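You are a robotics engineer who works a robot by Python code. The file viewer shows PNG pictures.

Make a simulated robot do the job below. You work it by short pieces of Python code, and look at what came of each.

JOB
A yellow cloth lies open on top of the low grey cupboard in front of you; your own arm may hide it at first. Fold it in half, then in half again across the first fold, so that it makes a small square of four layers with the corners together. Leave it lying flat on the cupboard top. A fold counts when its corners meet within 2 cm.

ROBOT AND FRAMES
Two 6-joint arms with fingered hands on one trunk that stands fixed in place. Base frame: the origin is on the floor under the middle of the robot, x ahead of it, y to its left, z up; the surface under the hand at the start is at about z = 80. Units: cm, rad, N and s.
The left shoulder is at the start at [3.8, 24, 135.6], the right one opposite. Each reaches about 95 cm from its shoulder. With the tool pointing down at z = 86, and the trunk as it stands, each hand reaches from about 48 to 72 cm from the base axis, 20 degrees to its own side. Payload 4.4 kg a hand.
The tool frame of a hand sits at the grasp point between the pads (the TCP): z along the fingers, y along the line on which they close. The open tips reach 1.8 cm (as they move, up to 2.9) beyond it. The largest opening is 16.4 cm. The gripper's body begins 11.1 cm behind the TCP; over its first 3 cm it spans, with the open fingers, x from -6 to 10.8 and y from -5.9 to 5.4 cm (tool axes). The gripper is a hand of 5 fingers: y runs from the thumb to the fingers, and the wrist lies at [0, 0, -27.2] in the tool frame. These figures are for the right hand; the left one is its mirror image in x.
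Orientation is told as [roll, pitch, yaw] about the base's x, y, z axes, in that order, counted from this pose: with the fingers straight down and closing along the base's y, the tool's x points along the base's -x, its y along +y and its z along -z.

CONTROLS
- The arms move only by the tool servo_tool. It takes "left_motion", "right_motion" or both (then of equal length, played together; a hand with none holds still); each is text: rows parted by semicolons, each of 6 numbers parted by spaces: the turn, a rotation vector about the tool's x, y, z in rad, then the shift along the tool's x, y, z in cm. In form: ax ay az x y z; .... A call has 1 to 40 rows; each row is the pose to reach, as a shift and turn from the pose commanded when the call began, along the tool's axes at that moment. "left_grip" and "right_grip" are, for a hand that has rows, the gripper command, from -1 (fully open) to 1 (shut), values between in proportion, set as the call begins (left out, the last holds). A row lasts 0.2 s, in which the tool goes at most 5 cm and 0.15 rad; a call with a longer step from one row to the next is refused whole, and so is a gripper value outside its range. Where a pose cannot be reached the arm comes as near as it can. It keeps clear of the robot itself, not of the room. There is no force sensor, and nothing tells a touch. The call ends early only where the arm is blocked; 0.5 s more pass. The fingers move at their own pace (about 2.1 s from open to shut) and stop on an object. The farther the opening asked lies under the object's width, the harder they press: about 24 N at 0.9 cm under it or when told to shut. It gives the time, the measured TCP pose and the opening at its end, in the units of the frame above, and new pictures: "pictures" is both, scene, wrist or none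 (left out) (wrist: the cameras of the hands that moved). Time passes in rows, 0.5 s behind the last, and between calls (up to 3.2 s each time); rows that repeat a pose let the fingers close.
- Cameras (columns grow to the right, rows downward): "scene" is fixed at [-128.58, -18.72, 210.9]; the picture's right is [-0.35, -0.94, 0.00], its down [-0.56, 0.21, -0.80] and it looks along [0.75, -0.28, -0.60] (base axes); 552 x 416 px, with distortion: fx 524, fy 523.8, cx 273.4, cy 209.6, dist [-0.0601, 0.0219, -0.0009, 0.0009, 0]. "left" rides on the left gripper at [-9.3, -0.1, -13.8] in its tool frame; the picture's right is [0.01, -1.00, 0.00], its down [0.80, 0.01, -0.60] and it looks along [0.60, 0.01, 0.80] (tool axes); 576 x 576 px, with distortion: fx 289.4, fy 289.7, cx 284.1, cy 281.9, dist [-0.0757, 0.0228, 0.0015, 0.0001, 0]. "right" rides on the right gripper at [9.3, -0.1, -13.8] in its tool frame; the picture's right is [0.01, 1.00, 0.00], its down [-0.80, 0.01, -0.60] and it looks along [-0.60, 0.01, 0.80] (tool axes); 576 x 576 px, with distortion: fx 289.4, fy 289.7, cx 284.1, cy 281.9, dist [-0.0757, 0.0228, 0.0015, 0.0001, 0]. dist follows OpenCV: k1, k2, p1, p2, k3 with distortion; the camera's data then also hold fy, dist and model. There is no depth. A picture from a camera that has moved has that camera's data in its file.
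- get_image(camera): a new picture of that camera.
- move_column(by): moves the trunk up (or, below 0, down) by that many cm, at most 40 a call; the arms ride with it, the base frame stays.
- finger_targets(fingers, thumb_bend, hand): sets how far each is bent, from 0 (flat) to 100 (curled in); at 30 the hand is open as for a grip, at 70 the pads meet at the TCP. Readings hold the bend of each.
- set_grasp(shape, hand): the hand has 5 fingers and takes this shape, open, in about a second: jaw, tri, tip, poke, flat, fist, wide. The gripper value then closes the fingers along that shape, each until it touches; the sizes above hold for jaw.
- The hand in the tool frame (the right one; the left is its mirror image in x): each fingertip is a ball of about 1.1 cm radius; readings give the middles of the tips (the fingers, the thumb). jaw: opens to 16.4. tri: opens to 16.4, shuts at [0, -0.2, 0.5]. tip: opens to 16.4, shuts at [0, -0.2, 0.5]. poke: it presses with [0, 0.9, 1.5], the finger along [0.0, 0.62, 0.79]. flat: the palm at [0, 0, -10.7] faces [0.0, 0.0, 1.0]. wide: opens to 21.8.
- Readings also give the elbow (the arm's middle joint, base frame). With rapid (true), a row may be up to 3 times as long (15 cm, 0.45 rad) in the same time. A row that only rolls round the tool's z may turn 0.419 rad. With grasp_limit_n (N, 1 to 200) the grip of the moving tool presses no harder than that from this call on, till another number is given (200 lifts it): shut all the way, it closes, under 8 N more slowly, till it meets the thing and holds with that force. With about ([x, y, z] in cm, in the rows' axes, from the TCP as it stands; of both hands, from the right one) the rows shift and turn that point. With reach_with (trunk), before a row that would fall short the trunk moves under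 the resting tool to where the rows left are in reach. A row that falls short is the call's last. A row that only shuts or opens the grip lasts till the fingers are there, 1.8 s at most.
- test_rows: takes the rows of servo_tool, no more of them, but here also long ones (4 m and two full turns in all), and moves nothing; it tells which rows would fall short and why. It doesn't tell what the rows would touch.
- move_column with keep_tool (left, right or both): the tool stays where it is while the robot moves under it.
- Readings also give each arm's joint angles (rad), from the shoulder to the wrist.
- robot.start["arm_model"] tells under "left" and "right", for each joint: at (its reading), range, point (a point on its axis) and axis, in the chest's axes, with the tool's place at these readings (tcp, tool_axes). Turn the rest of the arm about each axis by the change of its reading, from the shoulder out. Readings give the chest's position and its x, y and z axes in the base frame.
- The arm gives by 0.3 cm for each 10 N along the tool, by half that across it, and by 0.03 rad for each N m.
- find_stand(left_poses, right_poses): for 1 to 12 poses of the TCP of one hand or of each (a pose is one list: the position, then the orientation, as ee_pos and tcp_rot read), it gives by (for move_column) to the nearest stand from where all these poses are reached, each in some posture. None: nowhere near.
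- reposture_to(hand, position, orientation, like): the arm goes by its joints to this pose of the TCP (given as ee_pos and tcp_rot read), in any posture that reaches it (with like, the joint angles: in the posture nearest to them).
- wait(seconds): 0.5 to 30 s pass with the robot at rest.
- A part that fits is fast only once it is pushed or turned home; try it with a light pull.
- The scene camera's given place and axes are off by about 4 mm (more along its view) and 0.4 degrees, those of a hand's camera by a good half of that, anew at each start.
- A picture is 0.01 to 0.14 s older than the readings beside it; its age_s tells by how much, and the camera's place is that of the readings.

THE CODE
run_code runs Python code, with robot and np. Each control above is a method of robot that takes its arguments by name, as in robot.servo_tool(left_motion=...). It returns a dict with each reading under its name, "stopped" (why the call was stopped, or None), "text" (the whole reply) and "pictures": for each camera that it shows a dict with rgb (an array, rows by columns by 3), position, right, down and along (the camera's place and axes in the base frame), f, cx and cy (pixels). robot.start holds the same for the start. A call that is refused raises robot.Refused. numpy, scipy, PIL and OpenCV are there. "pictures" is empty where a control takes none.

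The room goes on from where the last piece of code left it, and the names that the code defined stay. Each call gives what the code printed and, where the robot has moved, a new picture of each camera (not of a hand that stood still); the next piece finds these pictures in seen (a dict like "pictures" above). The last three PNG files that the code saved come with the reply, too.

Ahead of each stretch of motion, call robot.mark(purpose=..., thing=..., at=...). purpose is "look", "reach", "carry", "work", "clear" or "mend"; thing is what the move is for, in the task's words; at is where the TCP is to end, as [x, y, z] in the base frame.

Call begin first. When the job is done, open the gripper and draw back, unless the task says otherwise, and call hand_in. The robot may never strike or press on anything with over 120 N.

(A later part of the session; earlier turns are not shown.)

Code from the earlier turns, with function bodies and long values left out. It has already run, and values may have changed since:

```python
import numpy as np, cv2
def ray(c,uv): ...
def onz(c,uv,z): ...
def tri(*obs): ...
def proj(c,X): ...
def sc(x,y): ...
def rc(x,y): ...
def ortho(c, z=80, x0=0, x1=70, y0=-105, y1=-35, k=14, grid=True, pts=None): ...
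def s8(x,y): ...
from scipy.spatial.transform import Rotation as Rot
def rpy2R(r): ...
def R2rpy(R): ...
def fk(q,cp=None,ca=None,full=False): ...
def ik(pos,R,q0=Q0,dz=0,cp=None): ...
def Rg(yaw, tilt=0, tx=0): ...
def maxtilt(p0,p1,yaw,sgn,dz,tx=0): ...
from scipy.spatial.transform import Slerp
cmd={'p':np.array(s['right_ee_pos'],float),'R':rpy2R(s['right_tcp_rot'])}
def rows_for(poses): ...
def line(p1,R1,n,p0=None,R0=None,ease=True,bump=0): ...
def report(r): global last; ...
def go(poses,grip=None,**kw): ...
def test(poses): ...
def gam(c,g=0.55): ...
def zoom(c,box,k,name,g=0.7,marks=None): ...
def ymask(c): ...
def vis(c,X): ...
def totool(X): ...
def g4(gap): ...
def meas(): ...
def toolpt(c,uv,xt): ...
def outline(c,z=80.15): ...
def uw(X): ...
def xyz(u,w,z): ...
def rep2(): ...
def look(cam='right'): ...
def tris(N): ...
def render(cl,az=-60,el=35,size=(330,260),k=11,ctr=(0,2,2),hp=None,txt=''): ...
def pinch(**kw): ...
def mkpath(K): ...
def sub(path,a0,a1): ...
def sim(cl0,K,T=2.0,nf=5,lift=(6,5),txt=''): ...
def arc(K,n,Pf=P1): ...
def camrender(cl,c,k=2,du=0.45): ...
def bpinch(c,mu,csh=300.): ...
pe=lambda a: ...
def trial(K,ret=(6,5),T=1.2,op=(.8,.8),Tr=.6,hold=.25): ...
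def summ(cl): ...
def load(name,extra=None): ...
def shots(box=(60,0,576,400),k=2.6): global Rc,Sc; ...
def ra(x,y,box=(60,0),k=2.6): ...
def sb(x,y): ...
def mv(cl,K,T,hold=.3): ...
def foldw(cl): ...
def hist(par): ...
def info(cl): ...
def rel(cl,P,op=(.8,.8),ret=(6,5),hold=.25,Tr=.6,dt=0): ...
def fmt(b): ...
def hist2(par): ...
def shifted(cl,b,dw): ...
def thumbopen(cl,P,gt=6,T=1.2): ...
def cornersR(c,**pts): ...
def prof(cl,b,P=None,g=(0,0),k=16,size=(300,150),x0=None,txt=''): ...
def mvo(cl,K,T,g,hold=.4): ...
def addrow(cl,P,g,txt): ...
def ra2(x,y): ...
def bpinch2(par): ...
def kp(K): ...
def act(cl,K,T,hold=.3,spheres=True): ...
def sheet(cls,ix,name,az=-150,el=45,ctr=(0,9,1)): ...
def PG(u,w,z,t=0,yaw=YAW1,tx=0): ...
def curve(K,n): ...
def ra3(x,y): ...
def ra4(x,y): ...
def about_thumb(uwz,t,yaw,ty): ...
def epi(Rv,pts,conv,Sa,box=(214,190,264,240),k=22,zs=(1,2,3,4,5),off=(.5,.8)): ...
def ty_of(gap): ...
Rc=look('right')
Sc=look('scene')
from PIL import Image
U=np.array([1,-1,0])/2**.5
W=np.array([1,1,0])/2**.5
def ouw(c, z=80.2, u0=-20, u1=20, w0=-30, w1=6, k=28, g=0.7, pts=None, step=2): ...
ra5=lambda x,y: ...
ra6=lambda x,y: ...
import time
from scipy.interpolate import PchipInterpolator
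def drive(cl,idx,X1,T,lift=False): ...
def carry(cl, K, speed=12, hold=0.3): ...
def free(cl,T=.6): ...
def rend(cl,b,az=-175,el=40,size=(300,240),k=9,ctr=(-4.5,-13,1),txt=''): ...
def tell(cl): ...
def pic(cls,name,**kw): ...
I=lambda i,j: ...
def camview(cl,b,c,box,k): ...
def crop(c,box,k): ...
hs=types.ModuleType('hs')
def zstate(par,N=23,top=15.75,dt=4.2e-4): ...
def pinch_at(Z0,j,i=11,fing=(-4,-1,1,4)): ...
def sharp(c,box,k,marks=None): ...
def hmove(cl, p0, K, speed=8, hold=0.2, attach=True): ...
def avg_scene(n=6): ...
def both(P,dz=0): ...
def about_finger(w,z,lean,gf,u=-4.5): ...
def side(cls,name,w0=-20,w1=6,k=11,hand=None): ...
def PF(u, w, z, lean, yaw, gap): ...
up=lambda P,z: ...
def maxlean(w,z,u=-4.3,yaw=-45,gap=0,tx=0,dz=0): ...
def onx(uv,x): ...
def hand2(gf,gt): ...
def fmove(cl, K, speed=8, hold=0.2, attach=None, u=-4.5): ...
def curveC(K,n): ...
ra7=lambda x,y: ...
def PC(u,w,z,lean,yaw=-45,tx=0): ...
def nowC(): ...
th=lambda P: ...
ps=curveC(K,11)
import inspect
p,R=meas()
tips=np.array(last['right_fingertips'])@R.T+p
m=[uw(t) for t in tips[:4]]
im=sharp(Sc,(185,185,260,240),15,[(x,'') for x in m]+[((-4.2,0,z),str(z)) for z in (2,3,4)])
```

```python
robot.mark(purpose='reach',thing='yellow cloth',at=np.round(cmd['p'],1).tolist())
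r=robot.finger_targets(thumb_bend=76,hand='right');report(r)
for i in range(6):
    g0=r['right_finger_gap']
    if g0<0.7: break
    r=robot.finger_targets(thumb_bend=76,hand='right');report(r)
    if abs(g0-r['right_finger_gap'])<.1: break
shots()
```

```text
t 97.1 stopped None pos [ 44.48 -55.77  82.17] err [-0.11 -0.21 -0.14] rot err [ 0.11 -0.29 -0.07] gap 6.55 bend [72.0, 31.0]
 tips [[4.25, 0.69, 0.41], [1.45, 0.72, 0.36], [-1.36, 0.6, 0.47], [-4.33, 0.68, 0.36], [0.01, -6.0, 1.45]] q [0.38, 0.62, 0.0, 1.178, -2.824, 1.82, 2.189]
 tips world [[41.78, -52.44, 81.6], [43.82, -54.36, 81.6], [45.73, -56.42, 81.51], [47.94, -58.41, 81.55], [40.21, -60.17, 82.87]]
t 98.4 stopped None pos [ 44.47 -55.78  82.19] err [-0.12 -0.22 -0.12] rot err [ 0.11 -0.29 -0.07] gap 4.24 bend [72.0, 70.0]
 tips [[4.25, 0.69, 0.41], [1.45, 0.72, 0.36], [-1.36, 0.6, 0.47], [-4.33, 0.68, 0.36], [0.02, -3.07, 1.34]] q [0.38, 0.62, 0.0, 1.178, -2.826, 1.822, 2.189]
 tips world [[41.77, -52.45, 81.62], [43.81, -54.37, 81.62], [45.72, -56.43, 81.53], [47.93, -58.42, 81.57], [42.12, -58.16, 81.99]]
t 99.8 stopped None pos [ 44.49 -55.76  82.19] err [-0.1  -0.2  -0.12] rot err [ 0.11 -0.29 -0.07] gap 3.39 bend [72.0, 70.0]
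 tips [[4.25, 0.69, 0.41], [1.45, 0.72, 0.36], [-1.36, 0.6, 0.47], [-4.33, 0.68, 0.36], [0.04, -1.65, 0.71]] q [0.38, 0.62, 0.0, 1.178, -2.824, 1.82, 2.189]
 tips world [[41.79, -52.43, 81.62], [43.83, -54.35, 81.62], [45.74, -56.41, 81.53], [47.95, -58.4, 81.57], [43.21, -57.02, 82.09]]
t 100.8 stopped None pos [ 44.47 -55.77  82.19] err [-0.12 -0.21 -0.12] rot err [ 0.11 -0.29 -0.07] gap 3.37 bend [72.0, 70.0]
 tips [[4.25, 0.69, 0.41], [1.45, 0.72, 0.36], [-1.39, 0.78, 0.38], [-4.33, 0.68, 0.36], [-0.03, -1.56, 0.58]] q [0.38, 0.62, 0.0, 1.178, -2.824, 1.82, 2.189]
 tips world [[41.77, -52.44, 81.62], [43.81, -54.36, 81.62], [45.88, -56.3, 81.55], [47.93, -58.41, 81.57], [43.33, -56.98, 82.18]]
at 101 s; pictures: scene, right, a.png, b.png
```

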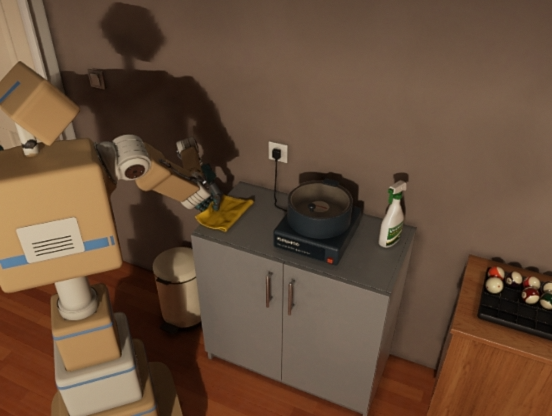

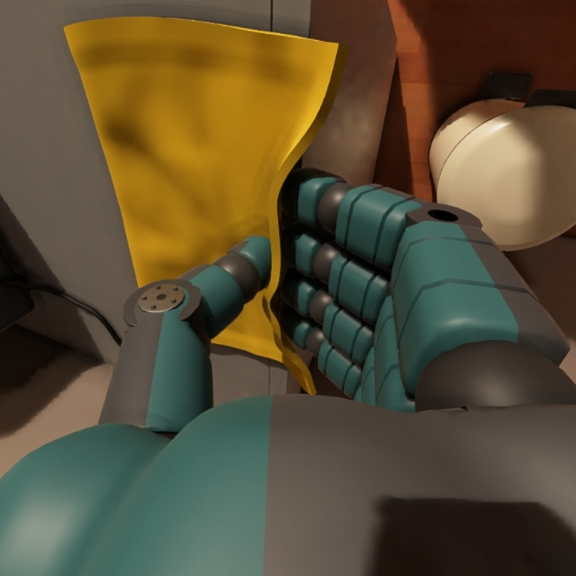

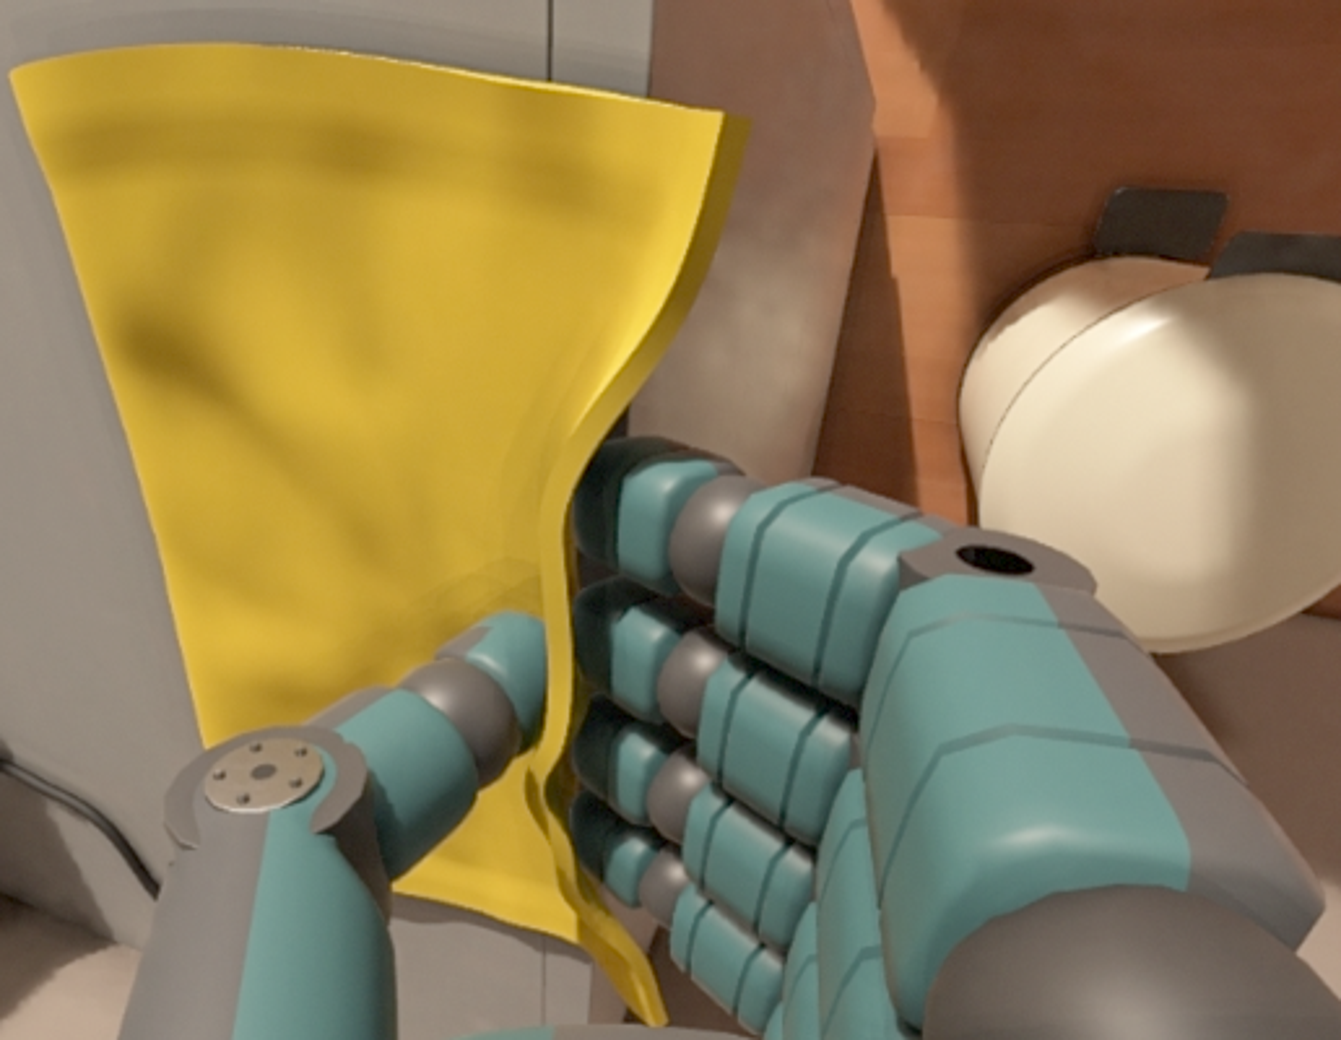

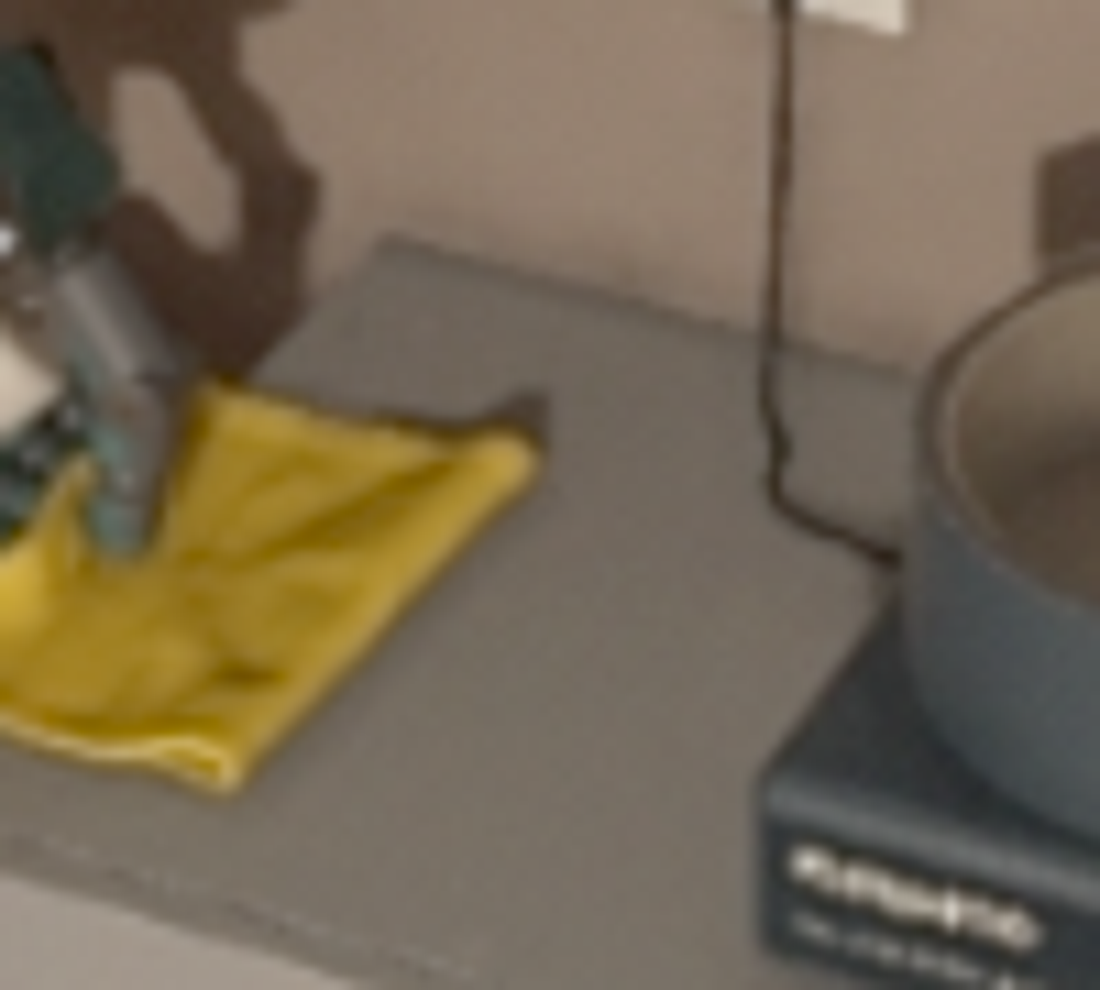

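```python
Image.fromarray(ouw(Rc,80.7,-19,10,-17,6,36)).save('a.png')
zoom(Rc,(200,130,370,410),4,'b.png',.55)
for px in [(10,75),(205,745),(110,370)]:
    uv=(px[0]/2.6+60-.5,px[1]/2.6-.5)
    print(px,[np.round(uw(onz(Rc,uv,80+z))[:2],2).tolist() for z in (.5,1,1.5)])
for px in [(230,780),(535,462),(390,620)]:
    uv=(px[0]/11+205-.5-.5,px[1]/11+160-.5-.8)
    print(px,[np.round(uw(onz(Sc,uv,80+z))[:2],2).tolist() for z in (.5,1,1.5)])
qn=np.array(last['right_joint angles'])
for w,z in [(-1.3,5.5),(-5.5,10.3),(-10.5,12.7),(-14.2,12.6),(-18.3,9),(-14.5,8.6),(-10.3,6.2),(-7.6,1.9)]:
    print(w,z,maxlean(w,z,tx=1),maxlean(w,z,tx=6))
```

```text
(10, 75) [[-15.35, -13.32], [-15.28, -12.7], [-15.21, -12.08]]
(205, 745) [[2.32, -13.88], [1.78, -13.25], [1.24, -12.61]]
(110, 370) [[-9.66, -13.0], [-9.79, -12.39], [-9.91, -11.78]]
(230, 780) [[-14.18, -11.63], [-14.71, -11.95], [-15.25, -12.27]]
(535, 462) [[7.88, -12.93], [7.26, -13.25], [6.65, -13.57]]
(390, 620) [[-3.38, -12.48], [-3.95, -12.8], [-4.52, -13.12]]
-1.3 5.5 (24, 'q5') (25, 'q5')
-5.5 10.3 (21, 'q6') (18, 'q6')
-10.5 12.7 (23, 'q6') (20, 'q6')
-14.2 12.6 (27, 'q6') (24, 'q6')
-18.3 9 (38, 'q5') (35, 'q6')
-14.5 8.6 (34, 'q5') (31, 'q6')
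-10.3 6.2 (30, 'q5') (31, 'q5')
-7.6 1.9 (26, 'q5') (27, 'q5')
at 101 s; pictures: a.png, b.png
```

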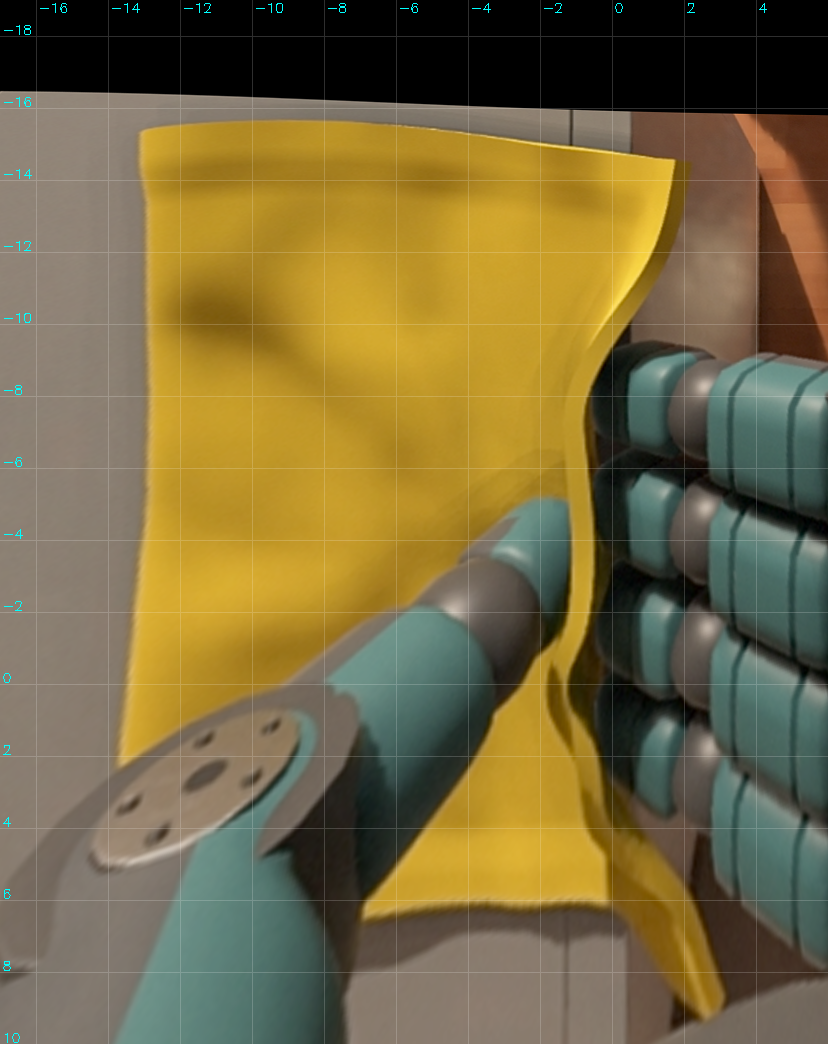

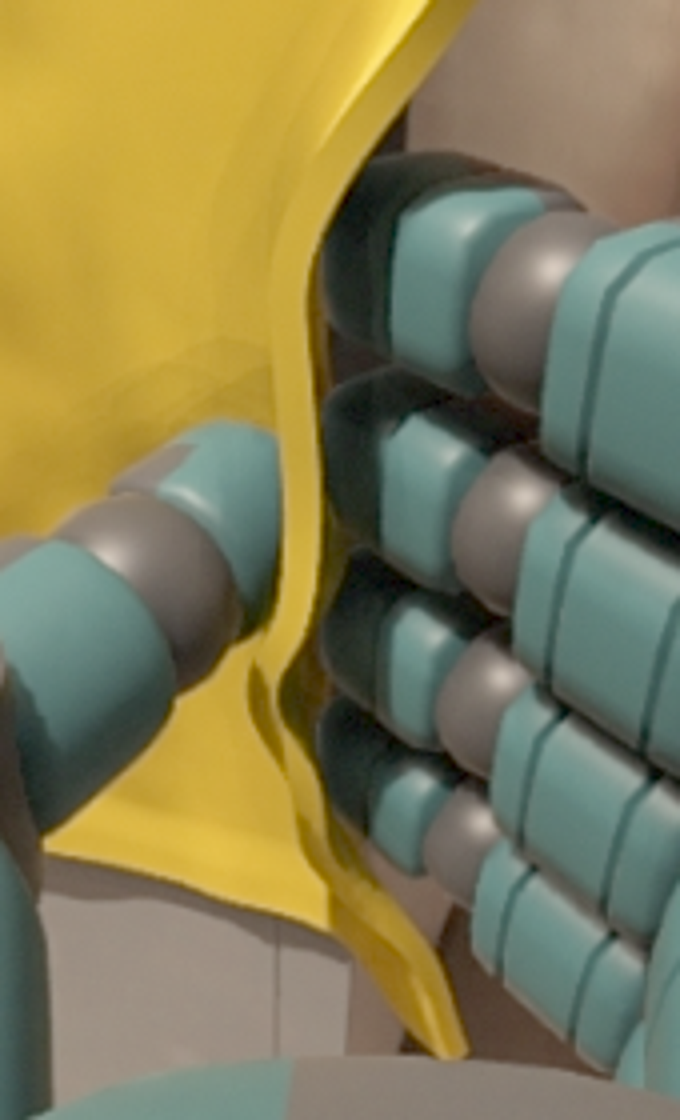

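```python
K=[(-4.2,.95,1.7,20,-44,1),(-4.2,-1.0,5.7,20,-44,1),(-4.2,-5.2,10.5,19.5,-44,1),(-4.2,-10.2,12.8,21,-44,1),(-4.2,-13.9,12.7,24,-44,1)]
P=curveC(K,18)
test(P)
robot.mark(purpose='work',thing='yellow cloth',at=np.round(P[-1][0],1).tolist())
r=go(P)
shots((0,0,576,420),2.3)
```

```text
every row is in reach
right fingertips at the last pose, as now bent (base frame): [[31.3, -62.7, 92.4], [33.4, -64.7, 92.4], [35.4, -66.6, 92.4], [37.5, -68.7, 92.4], [32.8, -67.3, 93.2]]
t 105.5 stopped None pos [ 33.96 -66.22  93.11] err [-0.16 -0.19 -0.23] rot err [ 0.12 -0.4  -0.2 ] gap 3.35 bend [71.0, 70.0]
 tips [[4.28, 0.86, 0.46], [1.39, 0.87, 0.34], [-1.39, 0.78, 0.38], [-4.23, 0.86, 0.36], [-0.01, -1.48, 0.45]] q [0.126, 1.04, 0.0, 1.497, -2.426, 1.927, 2.244]
 tips world [[31.29, -62.81, 92.39], [33.41, -64.78, 92.46], [35.34, -66.78, 92.43], [37.44, -68.7, 92.38], [32.9, -67.33, 93.3]]
at 106 s; pictures: scene, right, a.png, b.png
```

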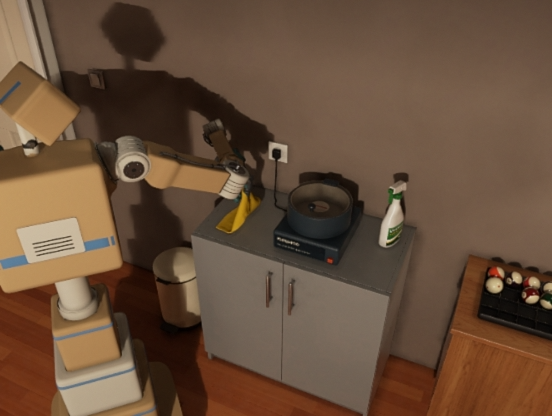

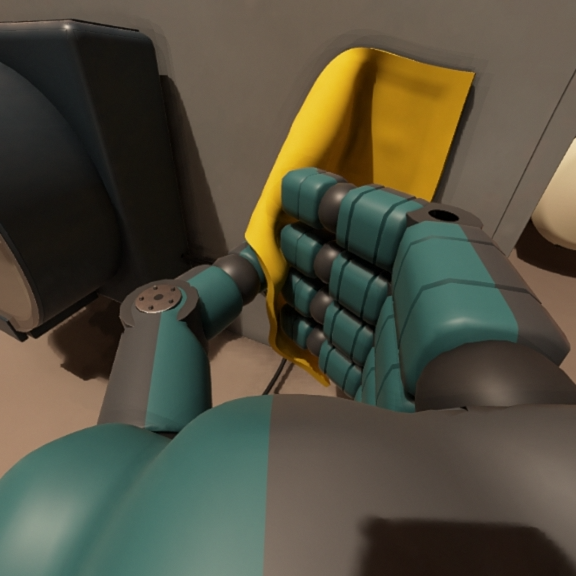

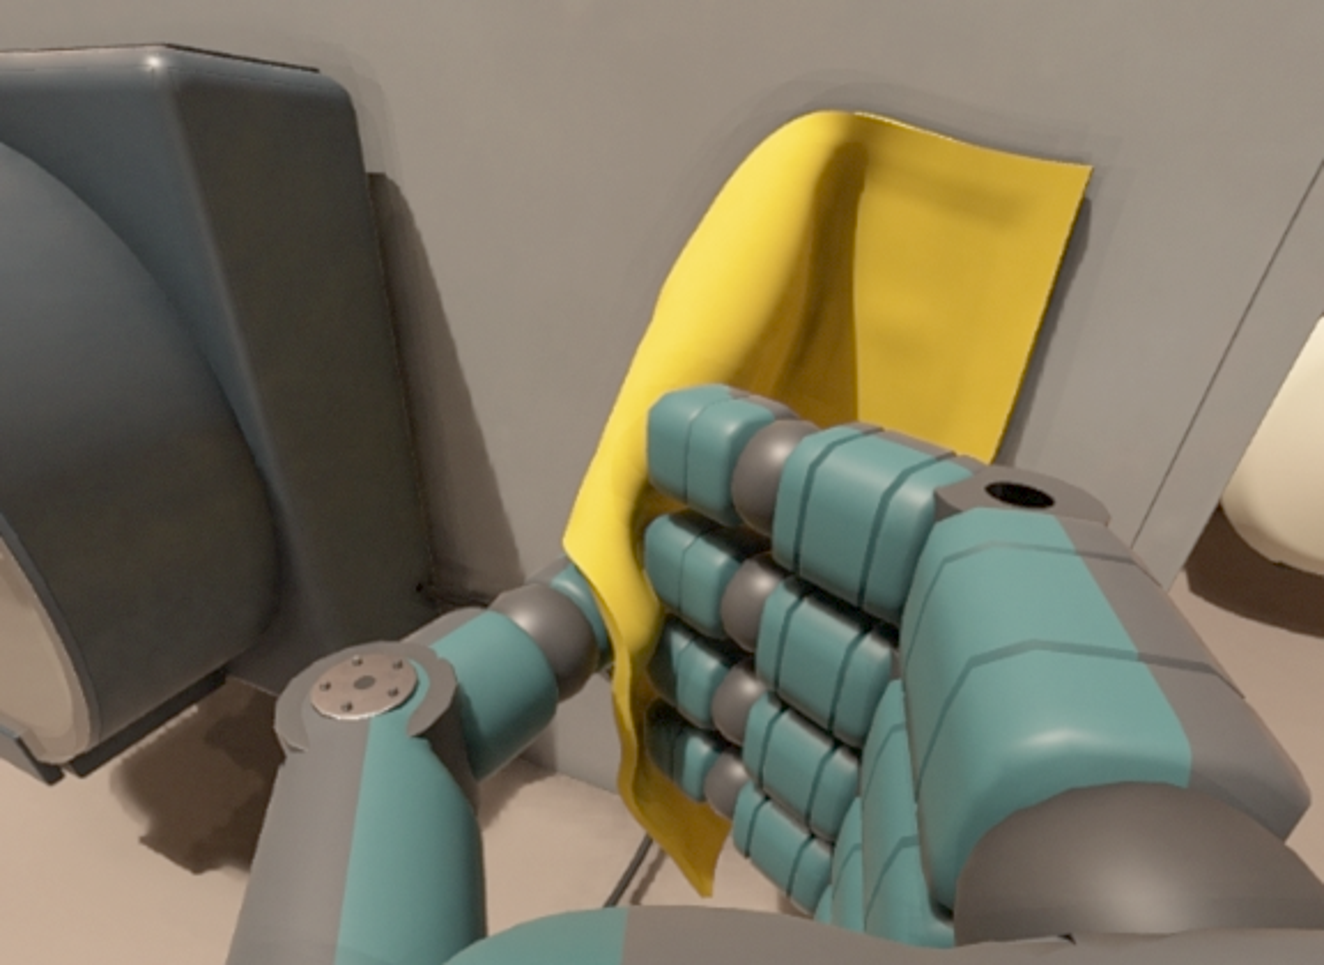

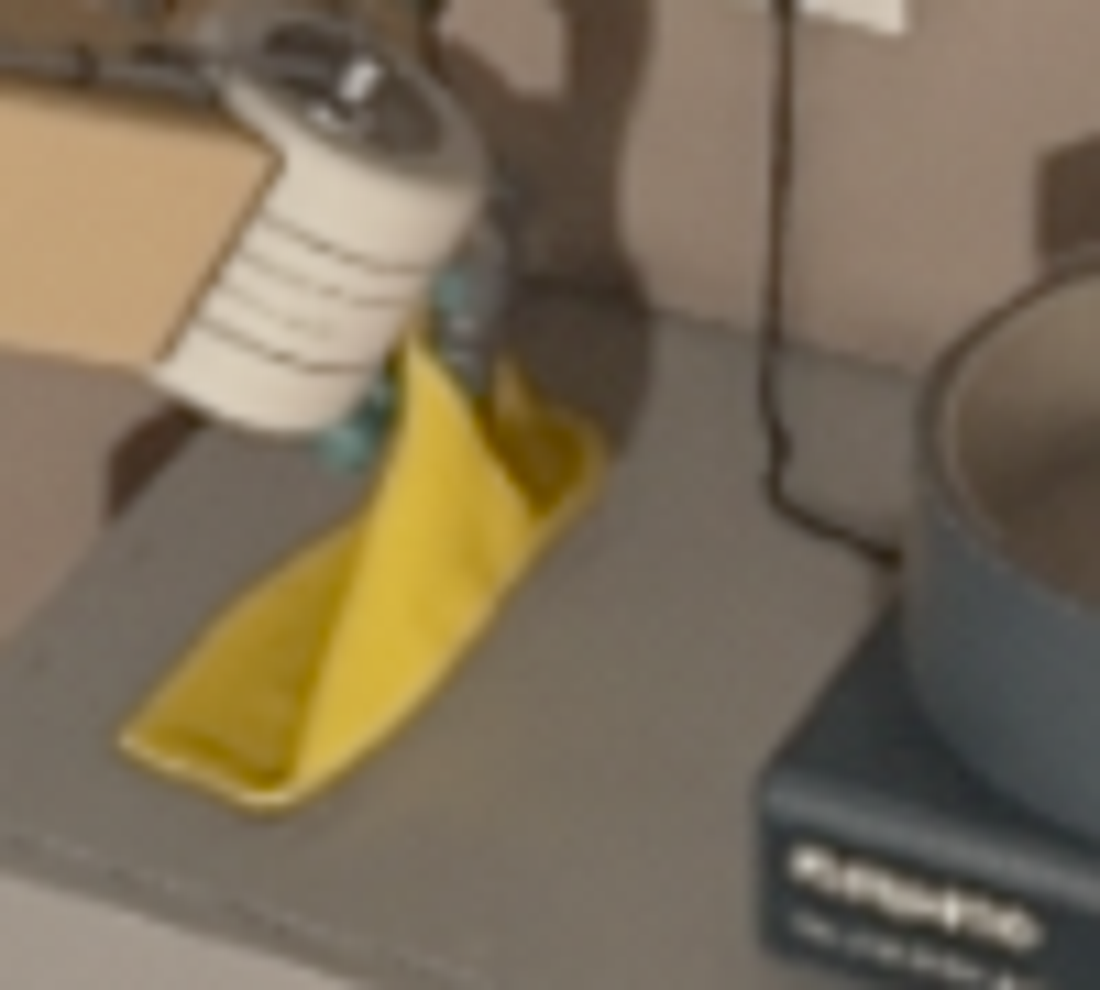

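```python
def hp(px,k=2.3,box=(0,0)): return (px[0]/k+box[0]-.5,px[1]/k+box[1]-.5)
def sp(px): return (px[0]/11+205-.5-.5,px[1]/11+160-.5-.8)
for n,a,b in [('A',(1091,167),(120,742)),('D',(566,542),(415,330))]:
    X,e=tri((Rc,hp(a)),(Sc,sp(b)));print(n,np.round(uw(X),2),e)
for px in [(1091,167),(990,462),(830,112),(860,420),(860,150)]:
    print(px,[np.round(uw(onz(Rc,hp(px),80+z))[:2],2).tolist() for z in (.3,.6,1.5)])
for px in [(120,742),(230,603),(360,510),(262,808),(600,450),(500,600)]:
    print('S',px,[np.round(uw(onz(Sc,sp(px),80+z))[:2],2).tolist() for z in (.3,.6,1.5)])
print('C',[np.round(uw(onz(Rc,hp((708,895)),80+z)),2).tolist() for z in (6,8,10,11,12,13)])
Image.fromarray(ouw(Rc,80.5,-19,10,-22,3,34)).save('a.png')
Image.fromarray(sharp(Sc,(205,170,275,240),14)).save('b.png')
```

```text
A [-14.12  -7.01   0.67] [0.04, 0.04]
D [ -6.82 -15.53  16.05] [0.6, 0.6]
(1091, 167) [[-14.15, -6.95], [-14.14, -6.97], [-14.11, -7.04]]
(990, 462) [[-5.35, -7.15], [-5.44, -7.18], [-5.73, -7.24]]
(830, 112) [[-15.23, -14.6], [-15.21, -14.54], [-15.15, -14.34]]
(860, 420) [[-6.02, -11.93], [-6.11, -11.89], [-6.37, -11.79]]
(860, 150) [[-14.28, -13.5], [-14.27, -13.45], [-14.24, -13.29]]
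S (120, 742) [[-13.71, -6.8], [-14.03, -7.01], [-14.99, -7.62]]
S (230, 603) [[-4.71, -6.41], [-5.05, -6.62], [-6.07, -7.24]]
S (360, 510) [[2.53, -8.1], [2.17, -8.31], [1.1, -8.91]]
S (262, 808) [[-14.89, -13.31], [-15.21, -13.5], [-16.16, -14.07]]
S (600, 450) [[9.89, -14.75], [9.51, -14.93], [8.39, -15.49]]
S (500, 600) [[-0.34, -15.54], [-0.69, -15.72], [-1.74, -16.27]]
C [[17.36, -13.9, 6.0], [14.26, -13.41, 8.0], [11.15, -12.92, 10.0], [9.6, -12.68, 11.0], [8.04, -12.43, 12.0], [6.49, -12.19, 13.0]]
at 106 s; pictures: a.png, b.png
```

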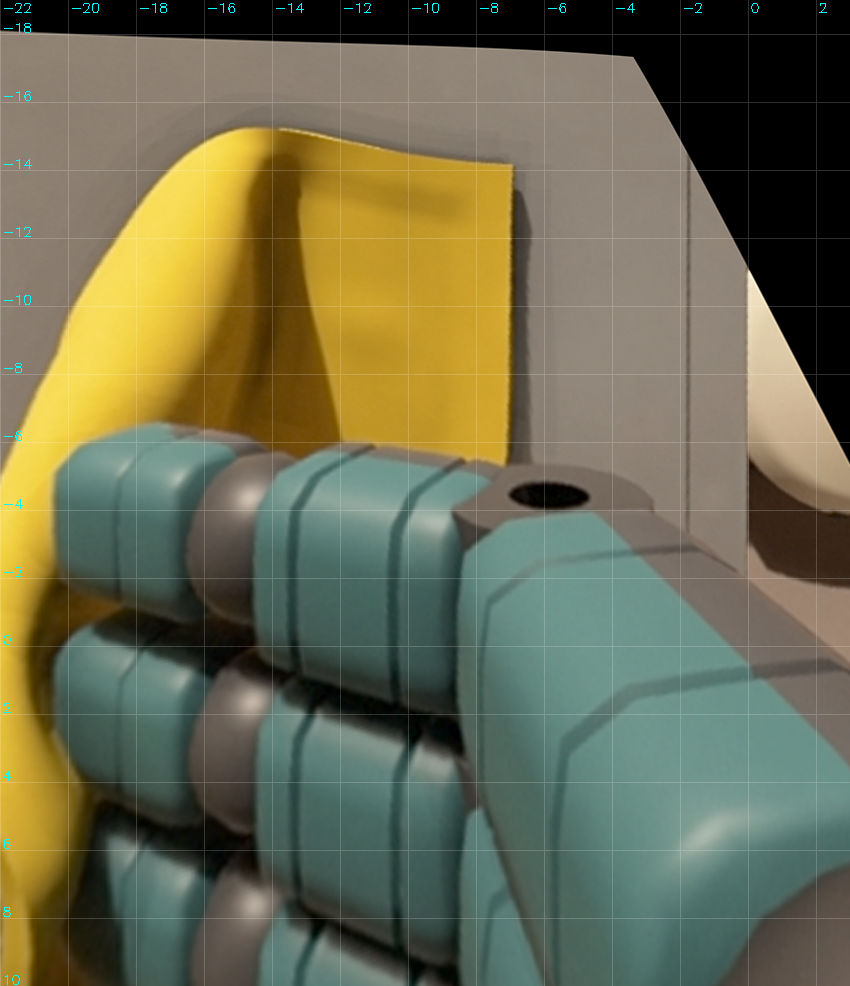

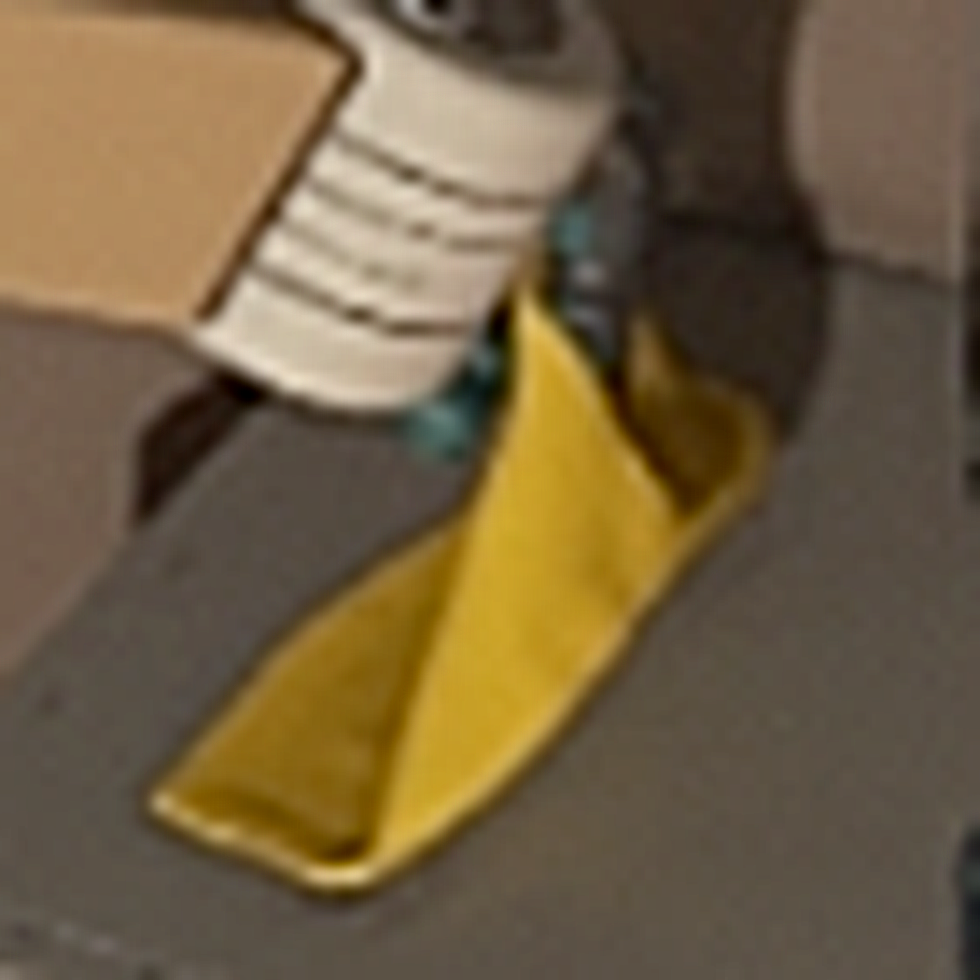

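```python
print(np.round(uw(np.array(Rc['position'])),2))
for a in [(566,542),(665,285),(708,895),(640,815),(610,630)]:
    for b in [(415,335),(530,520),(500,360),(600,445),(420,315)]:
        X,e=tri((Rc,hp(a)),(Sc,sp(b)))
        if e[0]<.8: print(a,b,np.round(uw(X),2),e)
mk=[]
for z in range(2,18,2):
    mk.append((uw(onz(Rc,hp((566,542)),80+z)),str(z)))
for z in range(2,18,2):
    mk.append((uw(onz(Rc,hp((665,285)),80+z)),'b'+str(z)))
for z in range(4,18,2):
    mk.append((uw(onz(Rc,hp((708,895)),80+z)),'c'+str(z)))
p,R=meas();tips=np.array(last['right_fingertips'])@R.T+p
mk+= [(uw(t),'t') for t in tips]
Image.fromarray(sharp(Sc,(205,170,275,240),16,mk)).save('b.png')
zoom(Rc,(220,30,400,400),3.2,'a.png',.8)
```

```text
[-13.4   -9.04  25.81]
(566, 542) (415, 335) [ -6.81 -15.57  15.91] [0.53, 0.53]
(610, 630) (415, 335) [ -4.74 -14.8   14.87] [0.03, 0.03]
(610, 630) (500, 360) [ -2.08 -16.5   12.16] [0.46, 0.46]
(610, 630) (600, 445) [  1.44 -18.9    7.17] [0.12, 0.12]
(610, 630) (420, 315) [ -4.68 -14.78  15.33] [0.38, 0.38]
at 106 s; pictures: b.png, a.png
```

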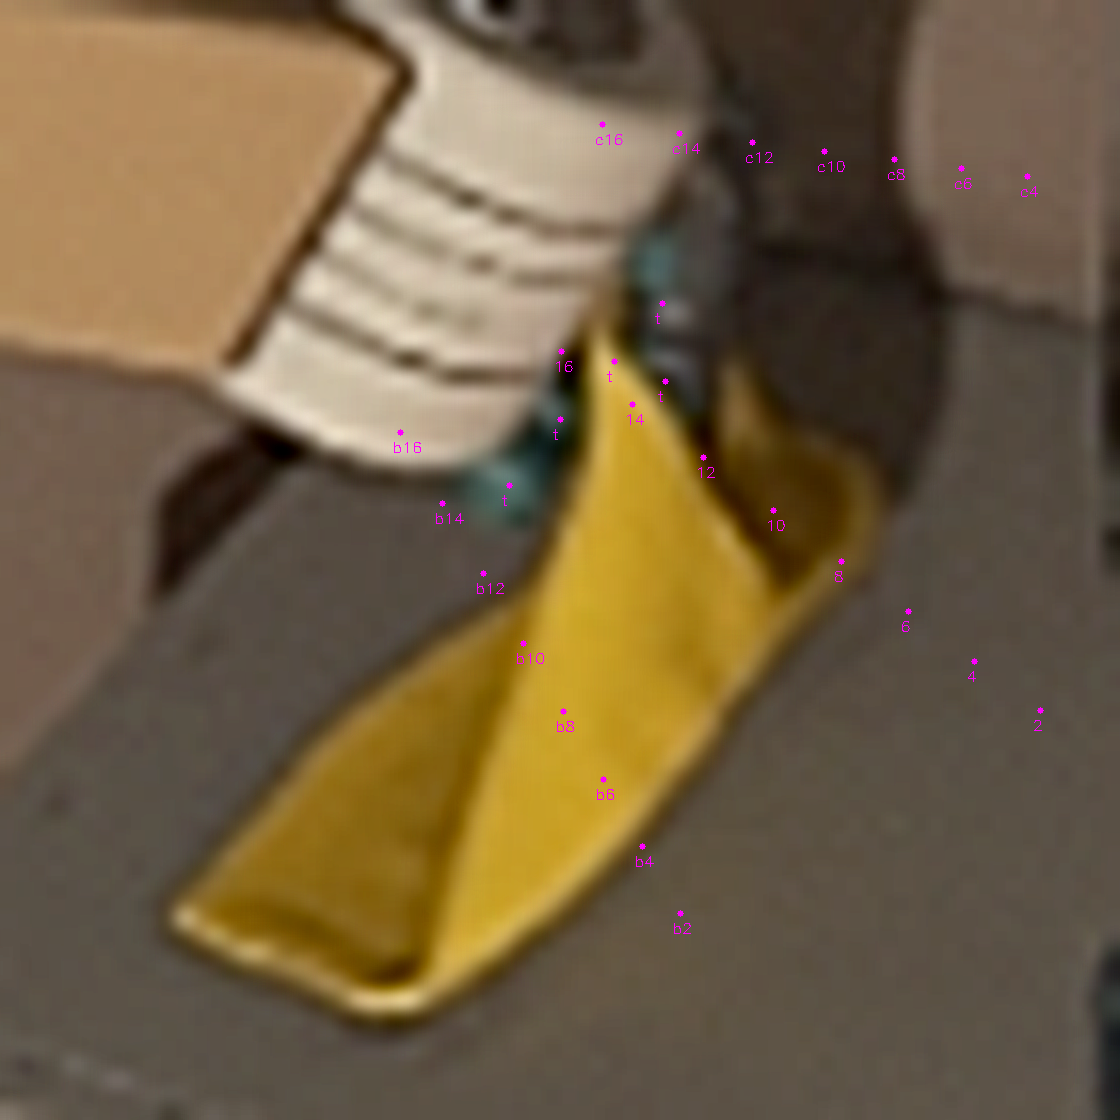

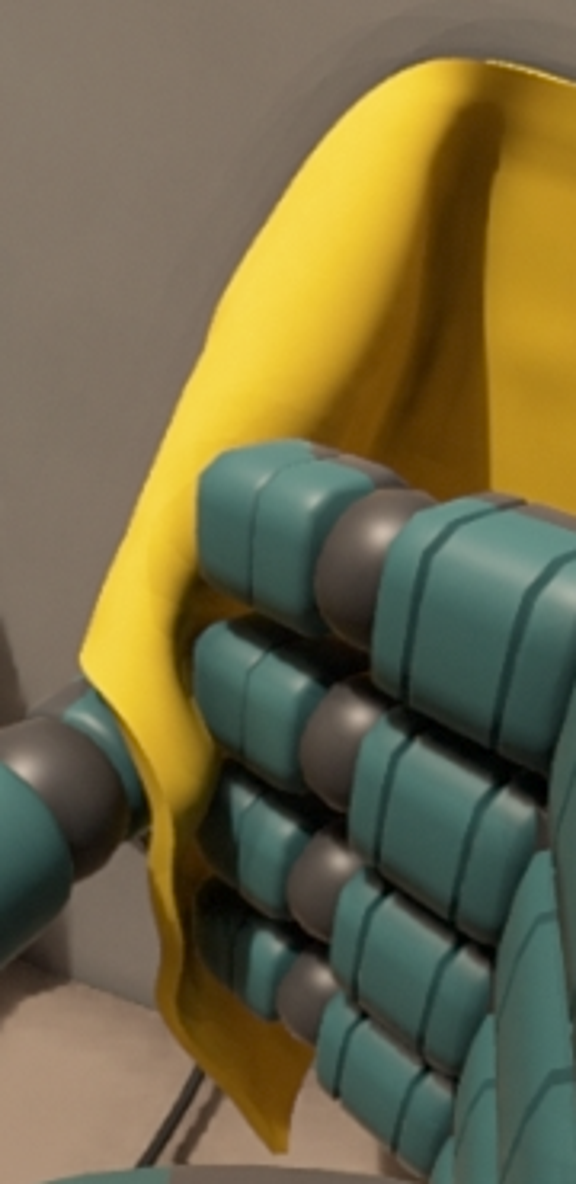

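```python
import types
print(hs.__dict__.keys())
for nm in ['hs_src','src','SRC','code']:
    if nm in globals(): print(nm,str(globals()[nm])[:200])
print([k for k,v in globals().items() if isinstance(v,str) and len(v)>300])
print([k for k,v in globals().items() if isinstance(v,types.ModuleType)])
import os
print([x for x in os.listdir('.') if not x.endswith('.png')],os.cpu_count())
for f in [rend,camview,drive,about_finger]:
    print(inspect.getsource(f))
```

```text
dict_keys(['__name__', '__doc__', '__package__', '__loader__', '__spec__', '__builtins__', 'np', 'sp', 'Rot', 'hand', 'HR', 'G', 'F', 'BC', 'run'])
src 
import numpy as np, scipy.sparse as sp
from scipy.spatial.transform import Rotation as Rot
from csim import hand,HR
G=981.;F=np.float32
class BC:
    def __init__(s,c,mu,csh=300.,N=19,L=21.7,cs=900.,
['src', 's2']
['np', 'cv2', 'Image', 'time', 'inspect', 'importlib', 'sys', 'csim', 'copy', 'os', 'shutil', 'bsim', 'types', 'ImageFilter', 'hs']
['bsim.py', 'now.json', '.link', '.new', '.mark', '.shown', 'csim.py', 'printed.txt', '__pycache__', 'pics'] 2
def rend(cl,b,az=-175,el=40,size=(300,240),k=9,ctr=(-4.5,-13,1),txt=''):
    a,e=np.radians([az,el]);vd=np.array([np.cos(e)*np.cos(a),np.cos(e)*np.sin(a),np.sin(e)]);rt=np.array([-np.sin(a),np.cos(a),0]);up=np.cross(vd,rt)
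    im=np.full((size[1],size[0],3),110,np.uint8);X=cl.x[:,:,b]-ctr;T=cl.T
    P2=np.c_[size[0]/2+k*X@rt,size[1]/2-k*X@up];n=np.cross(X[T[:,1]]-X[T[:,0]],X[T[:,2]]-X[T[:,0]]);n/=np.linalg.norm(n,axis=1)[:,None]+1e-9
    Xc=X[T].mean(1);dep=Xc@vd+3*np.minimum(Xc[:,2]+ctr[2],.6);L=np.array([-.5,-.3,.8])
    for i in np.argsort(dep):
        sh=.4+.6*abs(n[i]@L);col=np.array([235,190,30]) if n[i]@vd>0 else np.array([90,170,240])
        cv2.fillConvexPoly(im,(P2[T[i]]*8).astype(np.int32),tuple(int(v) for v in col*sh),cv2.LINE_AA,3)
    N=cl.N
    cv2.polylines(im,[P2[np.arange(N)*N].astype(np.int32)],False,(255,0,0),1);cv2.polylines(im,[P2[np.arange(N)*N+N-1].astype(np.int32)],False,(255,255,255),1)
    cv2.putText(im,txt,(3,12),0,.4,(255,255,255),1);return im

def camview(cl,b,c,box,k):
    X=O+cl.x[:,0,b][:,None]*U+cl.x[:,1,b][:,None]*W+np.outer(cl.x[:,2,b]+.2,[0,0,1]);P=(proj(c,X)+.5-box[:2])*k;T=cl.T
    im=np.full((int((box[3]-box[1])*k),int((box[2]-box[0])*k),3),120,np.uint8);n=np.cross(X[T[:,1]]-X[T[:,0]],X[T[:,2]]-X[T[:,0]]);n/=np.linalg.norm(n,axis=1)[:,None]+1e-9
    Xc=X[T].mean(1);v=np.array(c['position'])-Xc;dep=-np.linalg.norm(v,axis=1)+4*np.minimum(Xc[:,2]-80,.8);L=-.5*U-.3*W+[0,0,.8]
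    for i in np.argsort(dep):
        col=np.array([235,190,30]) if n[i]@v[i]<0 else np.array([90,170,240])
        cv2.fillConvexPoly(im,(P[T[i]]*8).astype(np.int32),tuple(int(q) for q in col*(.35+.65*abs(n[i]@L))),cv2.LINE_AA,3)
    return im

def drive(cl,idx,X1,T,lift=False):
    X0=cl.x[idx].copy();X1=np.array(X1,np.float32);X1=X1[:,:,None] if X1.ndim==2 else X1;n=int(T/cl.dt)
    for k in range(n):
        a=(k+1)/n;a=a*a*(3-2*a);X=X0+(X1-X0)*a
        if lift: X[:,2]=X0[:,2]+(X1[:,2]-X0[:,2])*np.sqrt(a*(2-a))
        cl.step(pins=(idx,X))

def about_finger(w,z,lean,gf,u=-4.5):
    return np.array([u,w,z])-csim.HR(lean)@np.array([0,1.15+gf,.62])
at 106 s; pictures: none, as the robot has not moved
```

```python
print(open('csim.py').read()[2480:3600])
Muw=np.c_[U,W,[0,0,1]]
def simpose(P):  # real commanded pose -> sim TCP, R
    return uw(P[0])+np.array([0,-.22,-.45]),Muw.T@P[1]
def hang0(par,N=23,bite=1.4):
    par=np.array(par,float);cl=hs.BC(par[:,0],par[:,1],par[:,2],N=N,dt=4.2e-4);cl.mcc=par[:,3].astype(np.float32);cl.nl=np.ones(len(par),np.float32);cl.kf=par[:,4].astype(np.float32)
    p,R=simpose((cmd['p'],cmd['R']));c=p+R@np.array([0,-.35,.42]);zt=R[:,2]
    pts=np.array([[-7.1,0],[-10,0],[-13.2,0],[-14.8,.5],[-15.5,2.2],[-15.7,7],(c+1.2*zt)[1:],c[1:],(c-3*zt)[1:]])
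    d=np.r_[0,np.cumsum(np.linalg.norm(np.diff(pts,axis=0),axis=1))];print('len to pinch',d[-2])
    sv=(cl.x0[:,1]+21.7/2)*d[-2]/(21.7-bite)
    X=np.c_[cl.x0[:,0]-3.8,np.interp(sv,d,pts[:,0]),np.interp(sv,d,pts[:,1])]
    cl.x=np.repeat(X[:,:,None],cl.B,2).astype(np.float32)
    idx=[i*N+j for i in (10,11) for j in (N-2,N-3)]
    cl.attach(idx,np.tile(p,(cl.B,1)),np.tile(R,(cl.B,1,1)));return cl
def rmove(cl,P,speed=10,hold=.3,gf=0,gt=0,P0=None,T=None):
    cl=cl.take(range(cl.B));S=[simpose(x) for x in [P0 or cl.P]+list(P)];ps=np.array([x[0] for x in S]);sl=Slerp(np.linspace(0,1,len(S)),Rot.from_matrix([x[1] for x in S]));tt=np.linspace(0,1,len(S));fp=PchipInterpolator(tt,ps)
    g=lambda v,a:v if np.ndim(v)==0 else v[0]+(v[1]-v[0])*a
    path=lambda a:(fp(a),sl(min(a,1)).as_matrix(),g(gf,a),g(gt,a))
    hs.run(cl,[path]*cl.B,T or max(.05,np.linalg.norm(np.diff(ps,axis=0),axis=1).sum()/speed))
    if hold: hs.run(cl,[lambda a:path(1)]*cl.B,hold)
    cl.P=P[-1];return cl
t0=time.time()
H=hang0([[1.8,.4,250,1.5,.15],[2.1,.4,250,1.5,.15],[2.4,.4,300,1.5,.1]])
Pn=(cmd['p'].copy(),cmd['R'].copy());H.P=Pn
N=23
top=np.clip((H.x0[:,1]+4)/15,0,1);side_=H.x0[:,0]/11
H.v[:,1,:]=(top*side_*np.abs(side_)*45)[:,None]
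H1=rmove(H,[Pn],T=.3,hold=.5)
print(time.time()-t0);print(H1.corners().round(1))
def cmpv(cl,name):
    rows=[]
    a=[np.array(Image.fromarray(gam(Rc,.8)).crop((180,0,500,420)))]+[camview(cl,b,Rc,np.array((180,0,500,420)),1) for b in range(cl.B)]
    b=[np.array(Image.fromarray(gam(Sc,.8)).crop((208,178,272,240)).resize((320,310),Image.LANCZOS))]+[camview(cl,b,Sc,np.array((208,178,272,240))-[.5,.8,.5,.8],5)[:310,:320] for b in range(cl.B)]
    b=[cv2.resize(x,(320,310)) for x in b]
    Image.fromarray(np.vstack([np.hstack(a),np.hstack(b)])).save(name)
cmpv(H1,'a.png')
```

```text
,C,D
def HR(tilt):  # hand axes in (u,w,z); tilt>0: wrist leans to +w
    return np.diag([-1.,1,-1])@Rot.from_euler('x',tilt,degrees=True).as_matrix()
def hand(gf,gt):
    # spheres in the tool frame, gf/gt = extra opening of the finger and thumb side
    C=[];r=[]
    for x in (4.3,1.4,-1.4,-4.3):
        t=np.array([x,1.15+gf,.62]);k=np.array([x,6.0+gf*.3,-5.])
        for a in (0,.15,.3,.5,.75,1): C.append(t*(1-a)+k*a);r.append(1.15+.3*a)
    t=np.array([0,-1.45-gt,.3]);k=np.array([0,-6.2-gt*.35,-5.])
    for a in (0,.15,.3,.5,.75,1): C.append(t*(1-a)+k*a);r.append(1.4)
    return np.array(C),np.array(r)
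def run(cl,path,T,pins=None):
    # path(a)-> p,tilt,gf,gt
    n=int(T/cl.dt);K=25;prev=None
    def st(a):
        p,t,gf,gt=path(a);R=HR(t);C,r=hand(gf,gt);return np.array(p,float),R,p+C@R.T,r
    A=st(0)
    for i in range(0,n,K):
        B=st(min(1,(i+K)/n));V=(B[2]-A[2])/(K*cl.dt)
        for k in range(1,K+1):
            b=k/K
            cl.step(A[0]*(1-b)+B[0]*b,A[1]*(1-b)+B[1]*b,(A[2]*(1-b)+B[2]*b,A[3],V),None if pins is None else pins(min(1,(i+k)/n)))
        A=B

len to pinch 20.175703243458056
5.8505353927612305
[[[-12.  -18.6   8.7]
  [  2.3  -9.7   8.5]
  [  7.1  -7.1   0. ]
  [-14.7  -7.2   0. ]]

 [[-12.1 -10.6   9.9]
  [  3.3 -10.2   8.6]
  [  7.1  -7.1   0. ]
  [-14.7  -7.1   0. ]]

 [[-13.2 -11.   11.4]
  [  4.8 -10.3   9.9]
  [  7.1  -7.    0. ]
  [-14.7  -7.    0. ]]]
at 106 s; pictures: a.png
```

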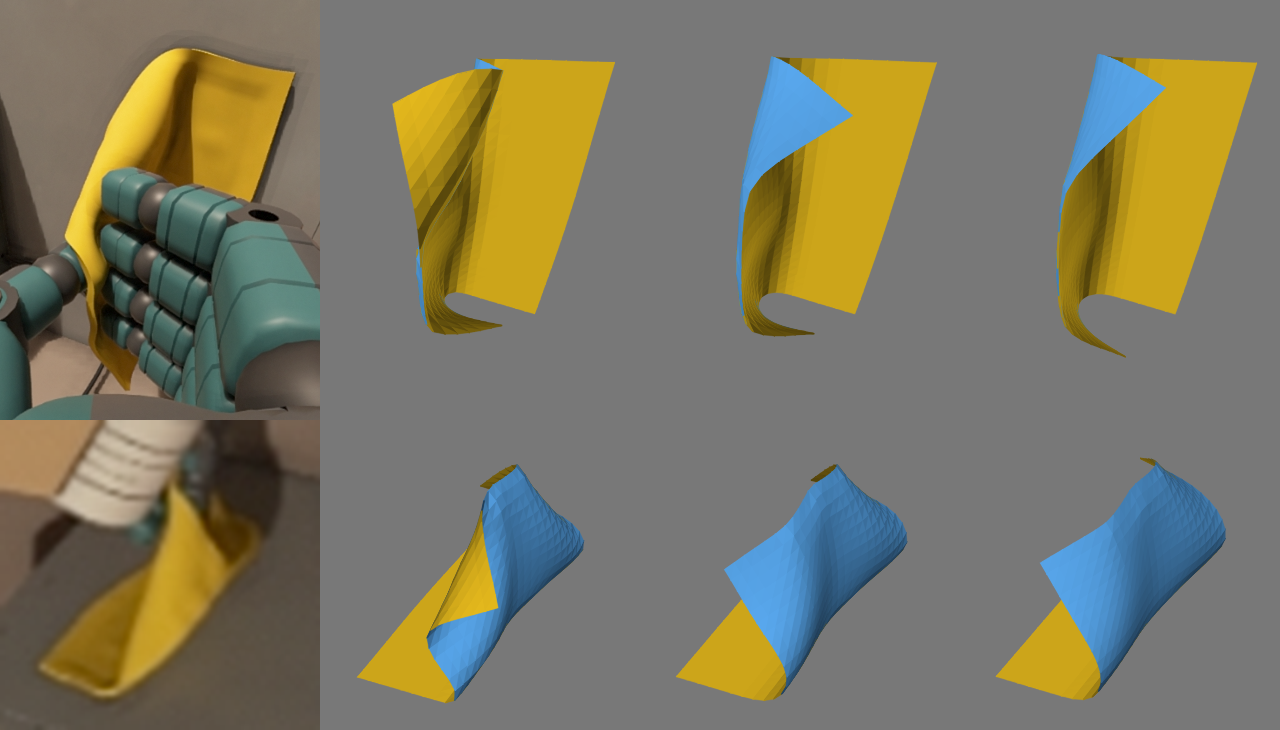

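```python
for wq in (-16,-17,-18,-19):
    o,d=ray(Sc,(780/16+205-1,610/16+170-1.3));t=(wq-uw(o)[1])/(d@W);X=uw(o+t*d);print(np.round(X,1),np.linalg.norm(X-[-4.2,-14.7,14.7]).round(1),np.linalg.norm(X-[-15.2,-14.5,.6]).round(1))
def hang1(par,**kw):
    cl=hang0(par,**kw);cl.P=Pn;N=cl.N
    # drive corner D round the back
    Dn=N-1;X0=cl.x[Dn].copy();path=PchipInterpolator([0,.35,.7,1],np.array([X0[:,0],[-12.5,-21,11],[-6,-21.5,5.5],[-2.5,-18,4.2]]))
    ai,al=cl.ai,cl.al;Xp=cl.x[ai].copy();n=int(.5/cl.dt)
    Cn=N*N-1;XC=cl.x[Cn].copy()
    for k in range(n):
        a=(k+1)/n;a=a*a*(3-2*a);Xd=np.repeat(path(a)[None,:,None],cl.B,2);Xc=(XC*(1-a)+a*np.array([6.0,-12.2,13.])[:,None])[None]
        cl.step(pins=(np.r_[ai,Dn,Cn],np.concatenate([Xp,Xd,Xc]).astype(np.float32)))
    cl.v*=0
    return rmove(cl,[Pn],T=.2,hold=.5)
t0=time.time()
H1=hang1([[1.3,.4,250,1.5,.15],[1.6,.4,250,1.5,.25],[1.9,.4,300,1.5,.3]])
print(time.time()-t0);print(H1.corners().round(1));cmpv(H1,'a.png')
```

```text
[  1.9 -16.    2.2] 13.9 17.2
[ -0.  -17.    3.8] 11.8 15.7
[ -2.  -18.    5.5] 10.1 14.5
[ -3.9 -19.    7.1] 8.8 13.8
len to pinch 20.175703243458056
9.179877519607544
[[[ -2.4 -16.5   4. ]
  [ -3.2  -9.4   5.4]
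  [  7.1  -7.2   0. ]
  [-14.7  -7.1   0. ]]

 [[ -3.5 -18.9   4.4]
  [ -4.7 -12.6   5. ]
  [  7.1  -7.2   0. ]
  [-14.7  -7.1   0. ]]

 [[ -5.1 -20.7   6.6]
  [  2.1  -7.8   9.2]
  [  7.   -7.    0. ]
  [-14.7  -7.2   0. ]]]
at 106 s; pictures: a.png
```

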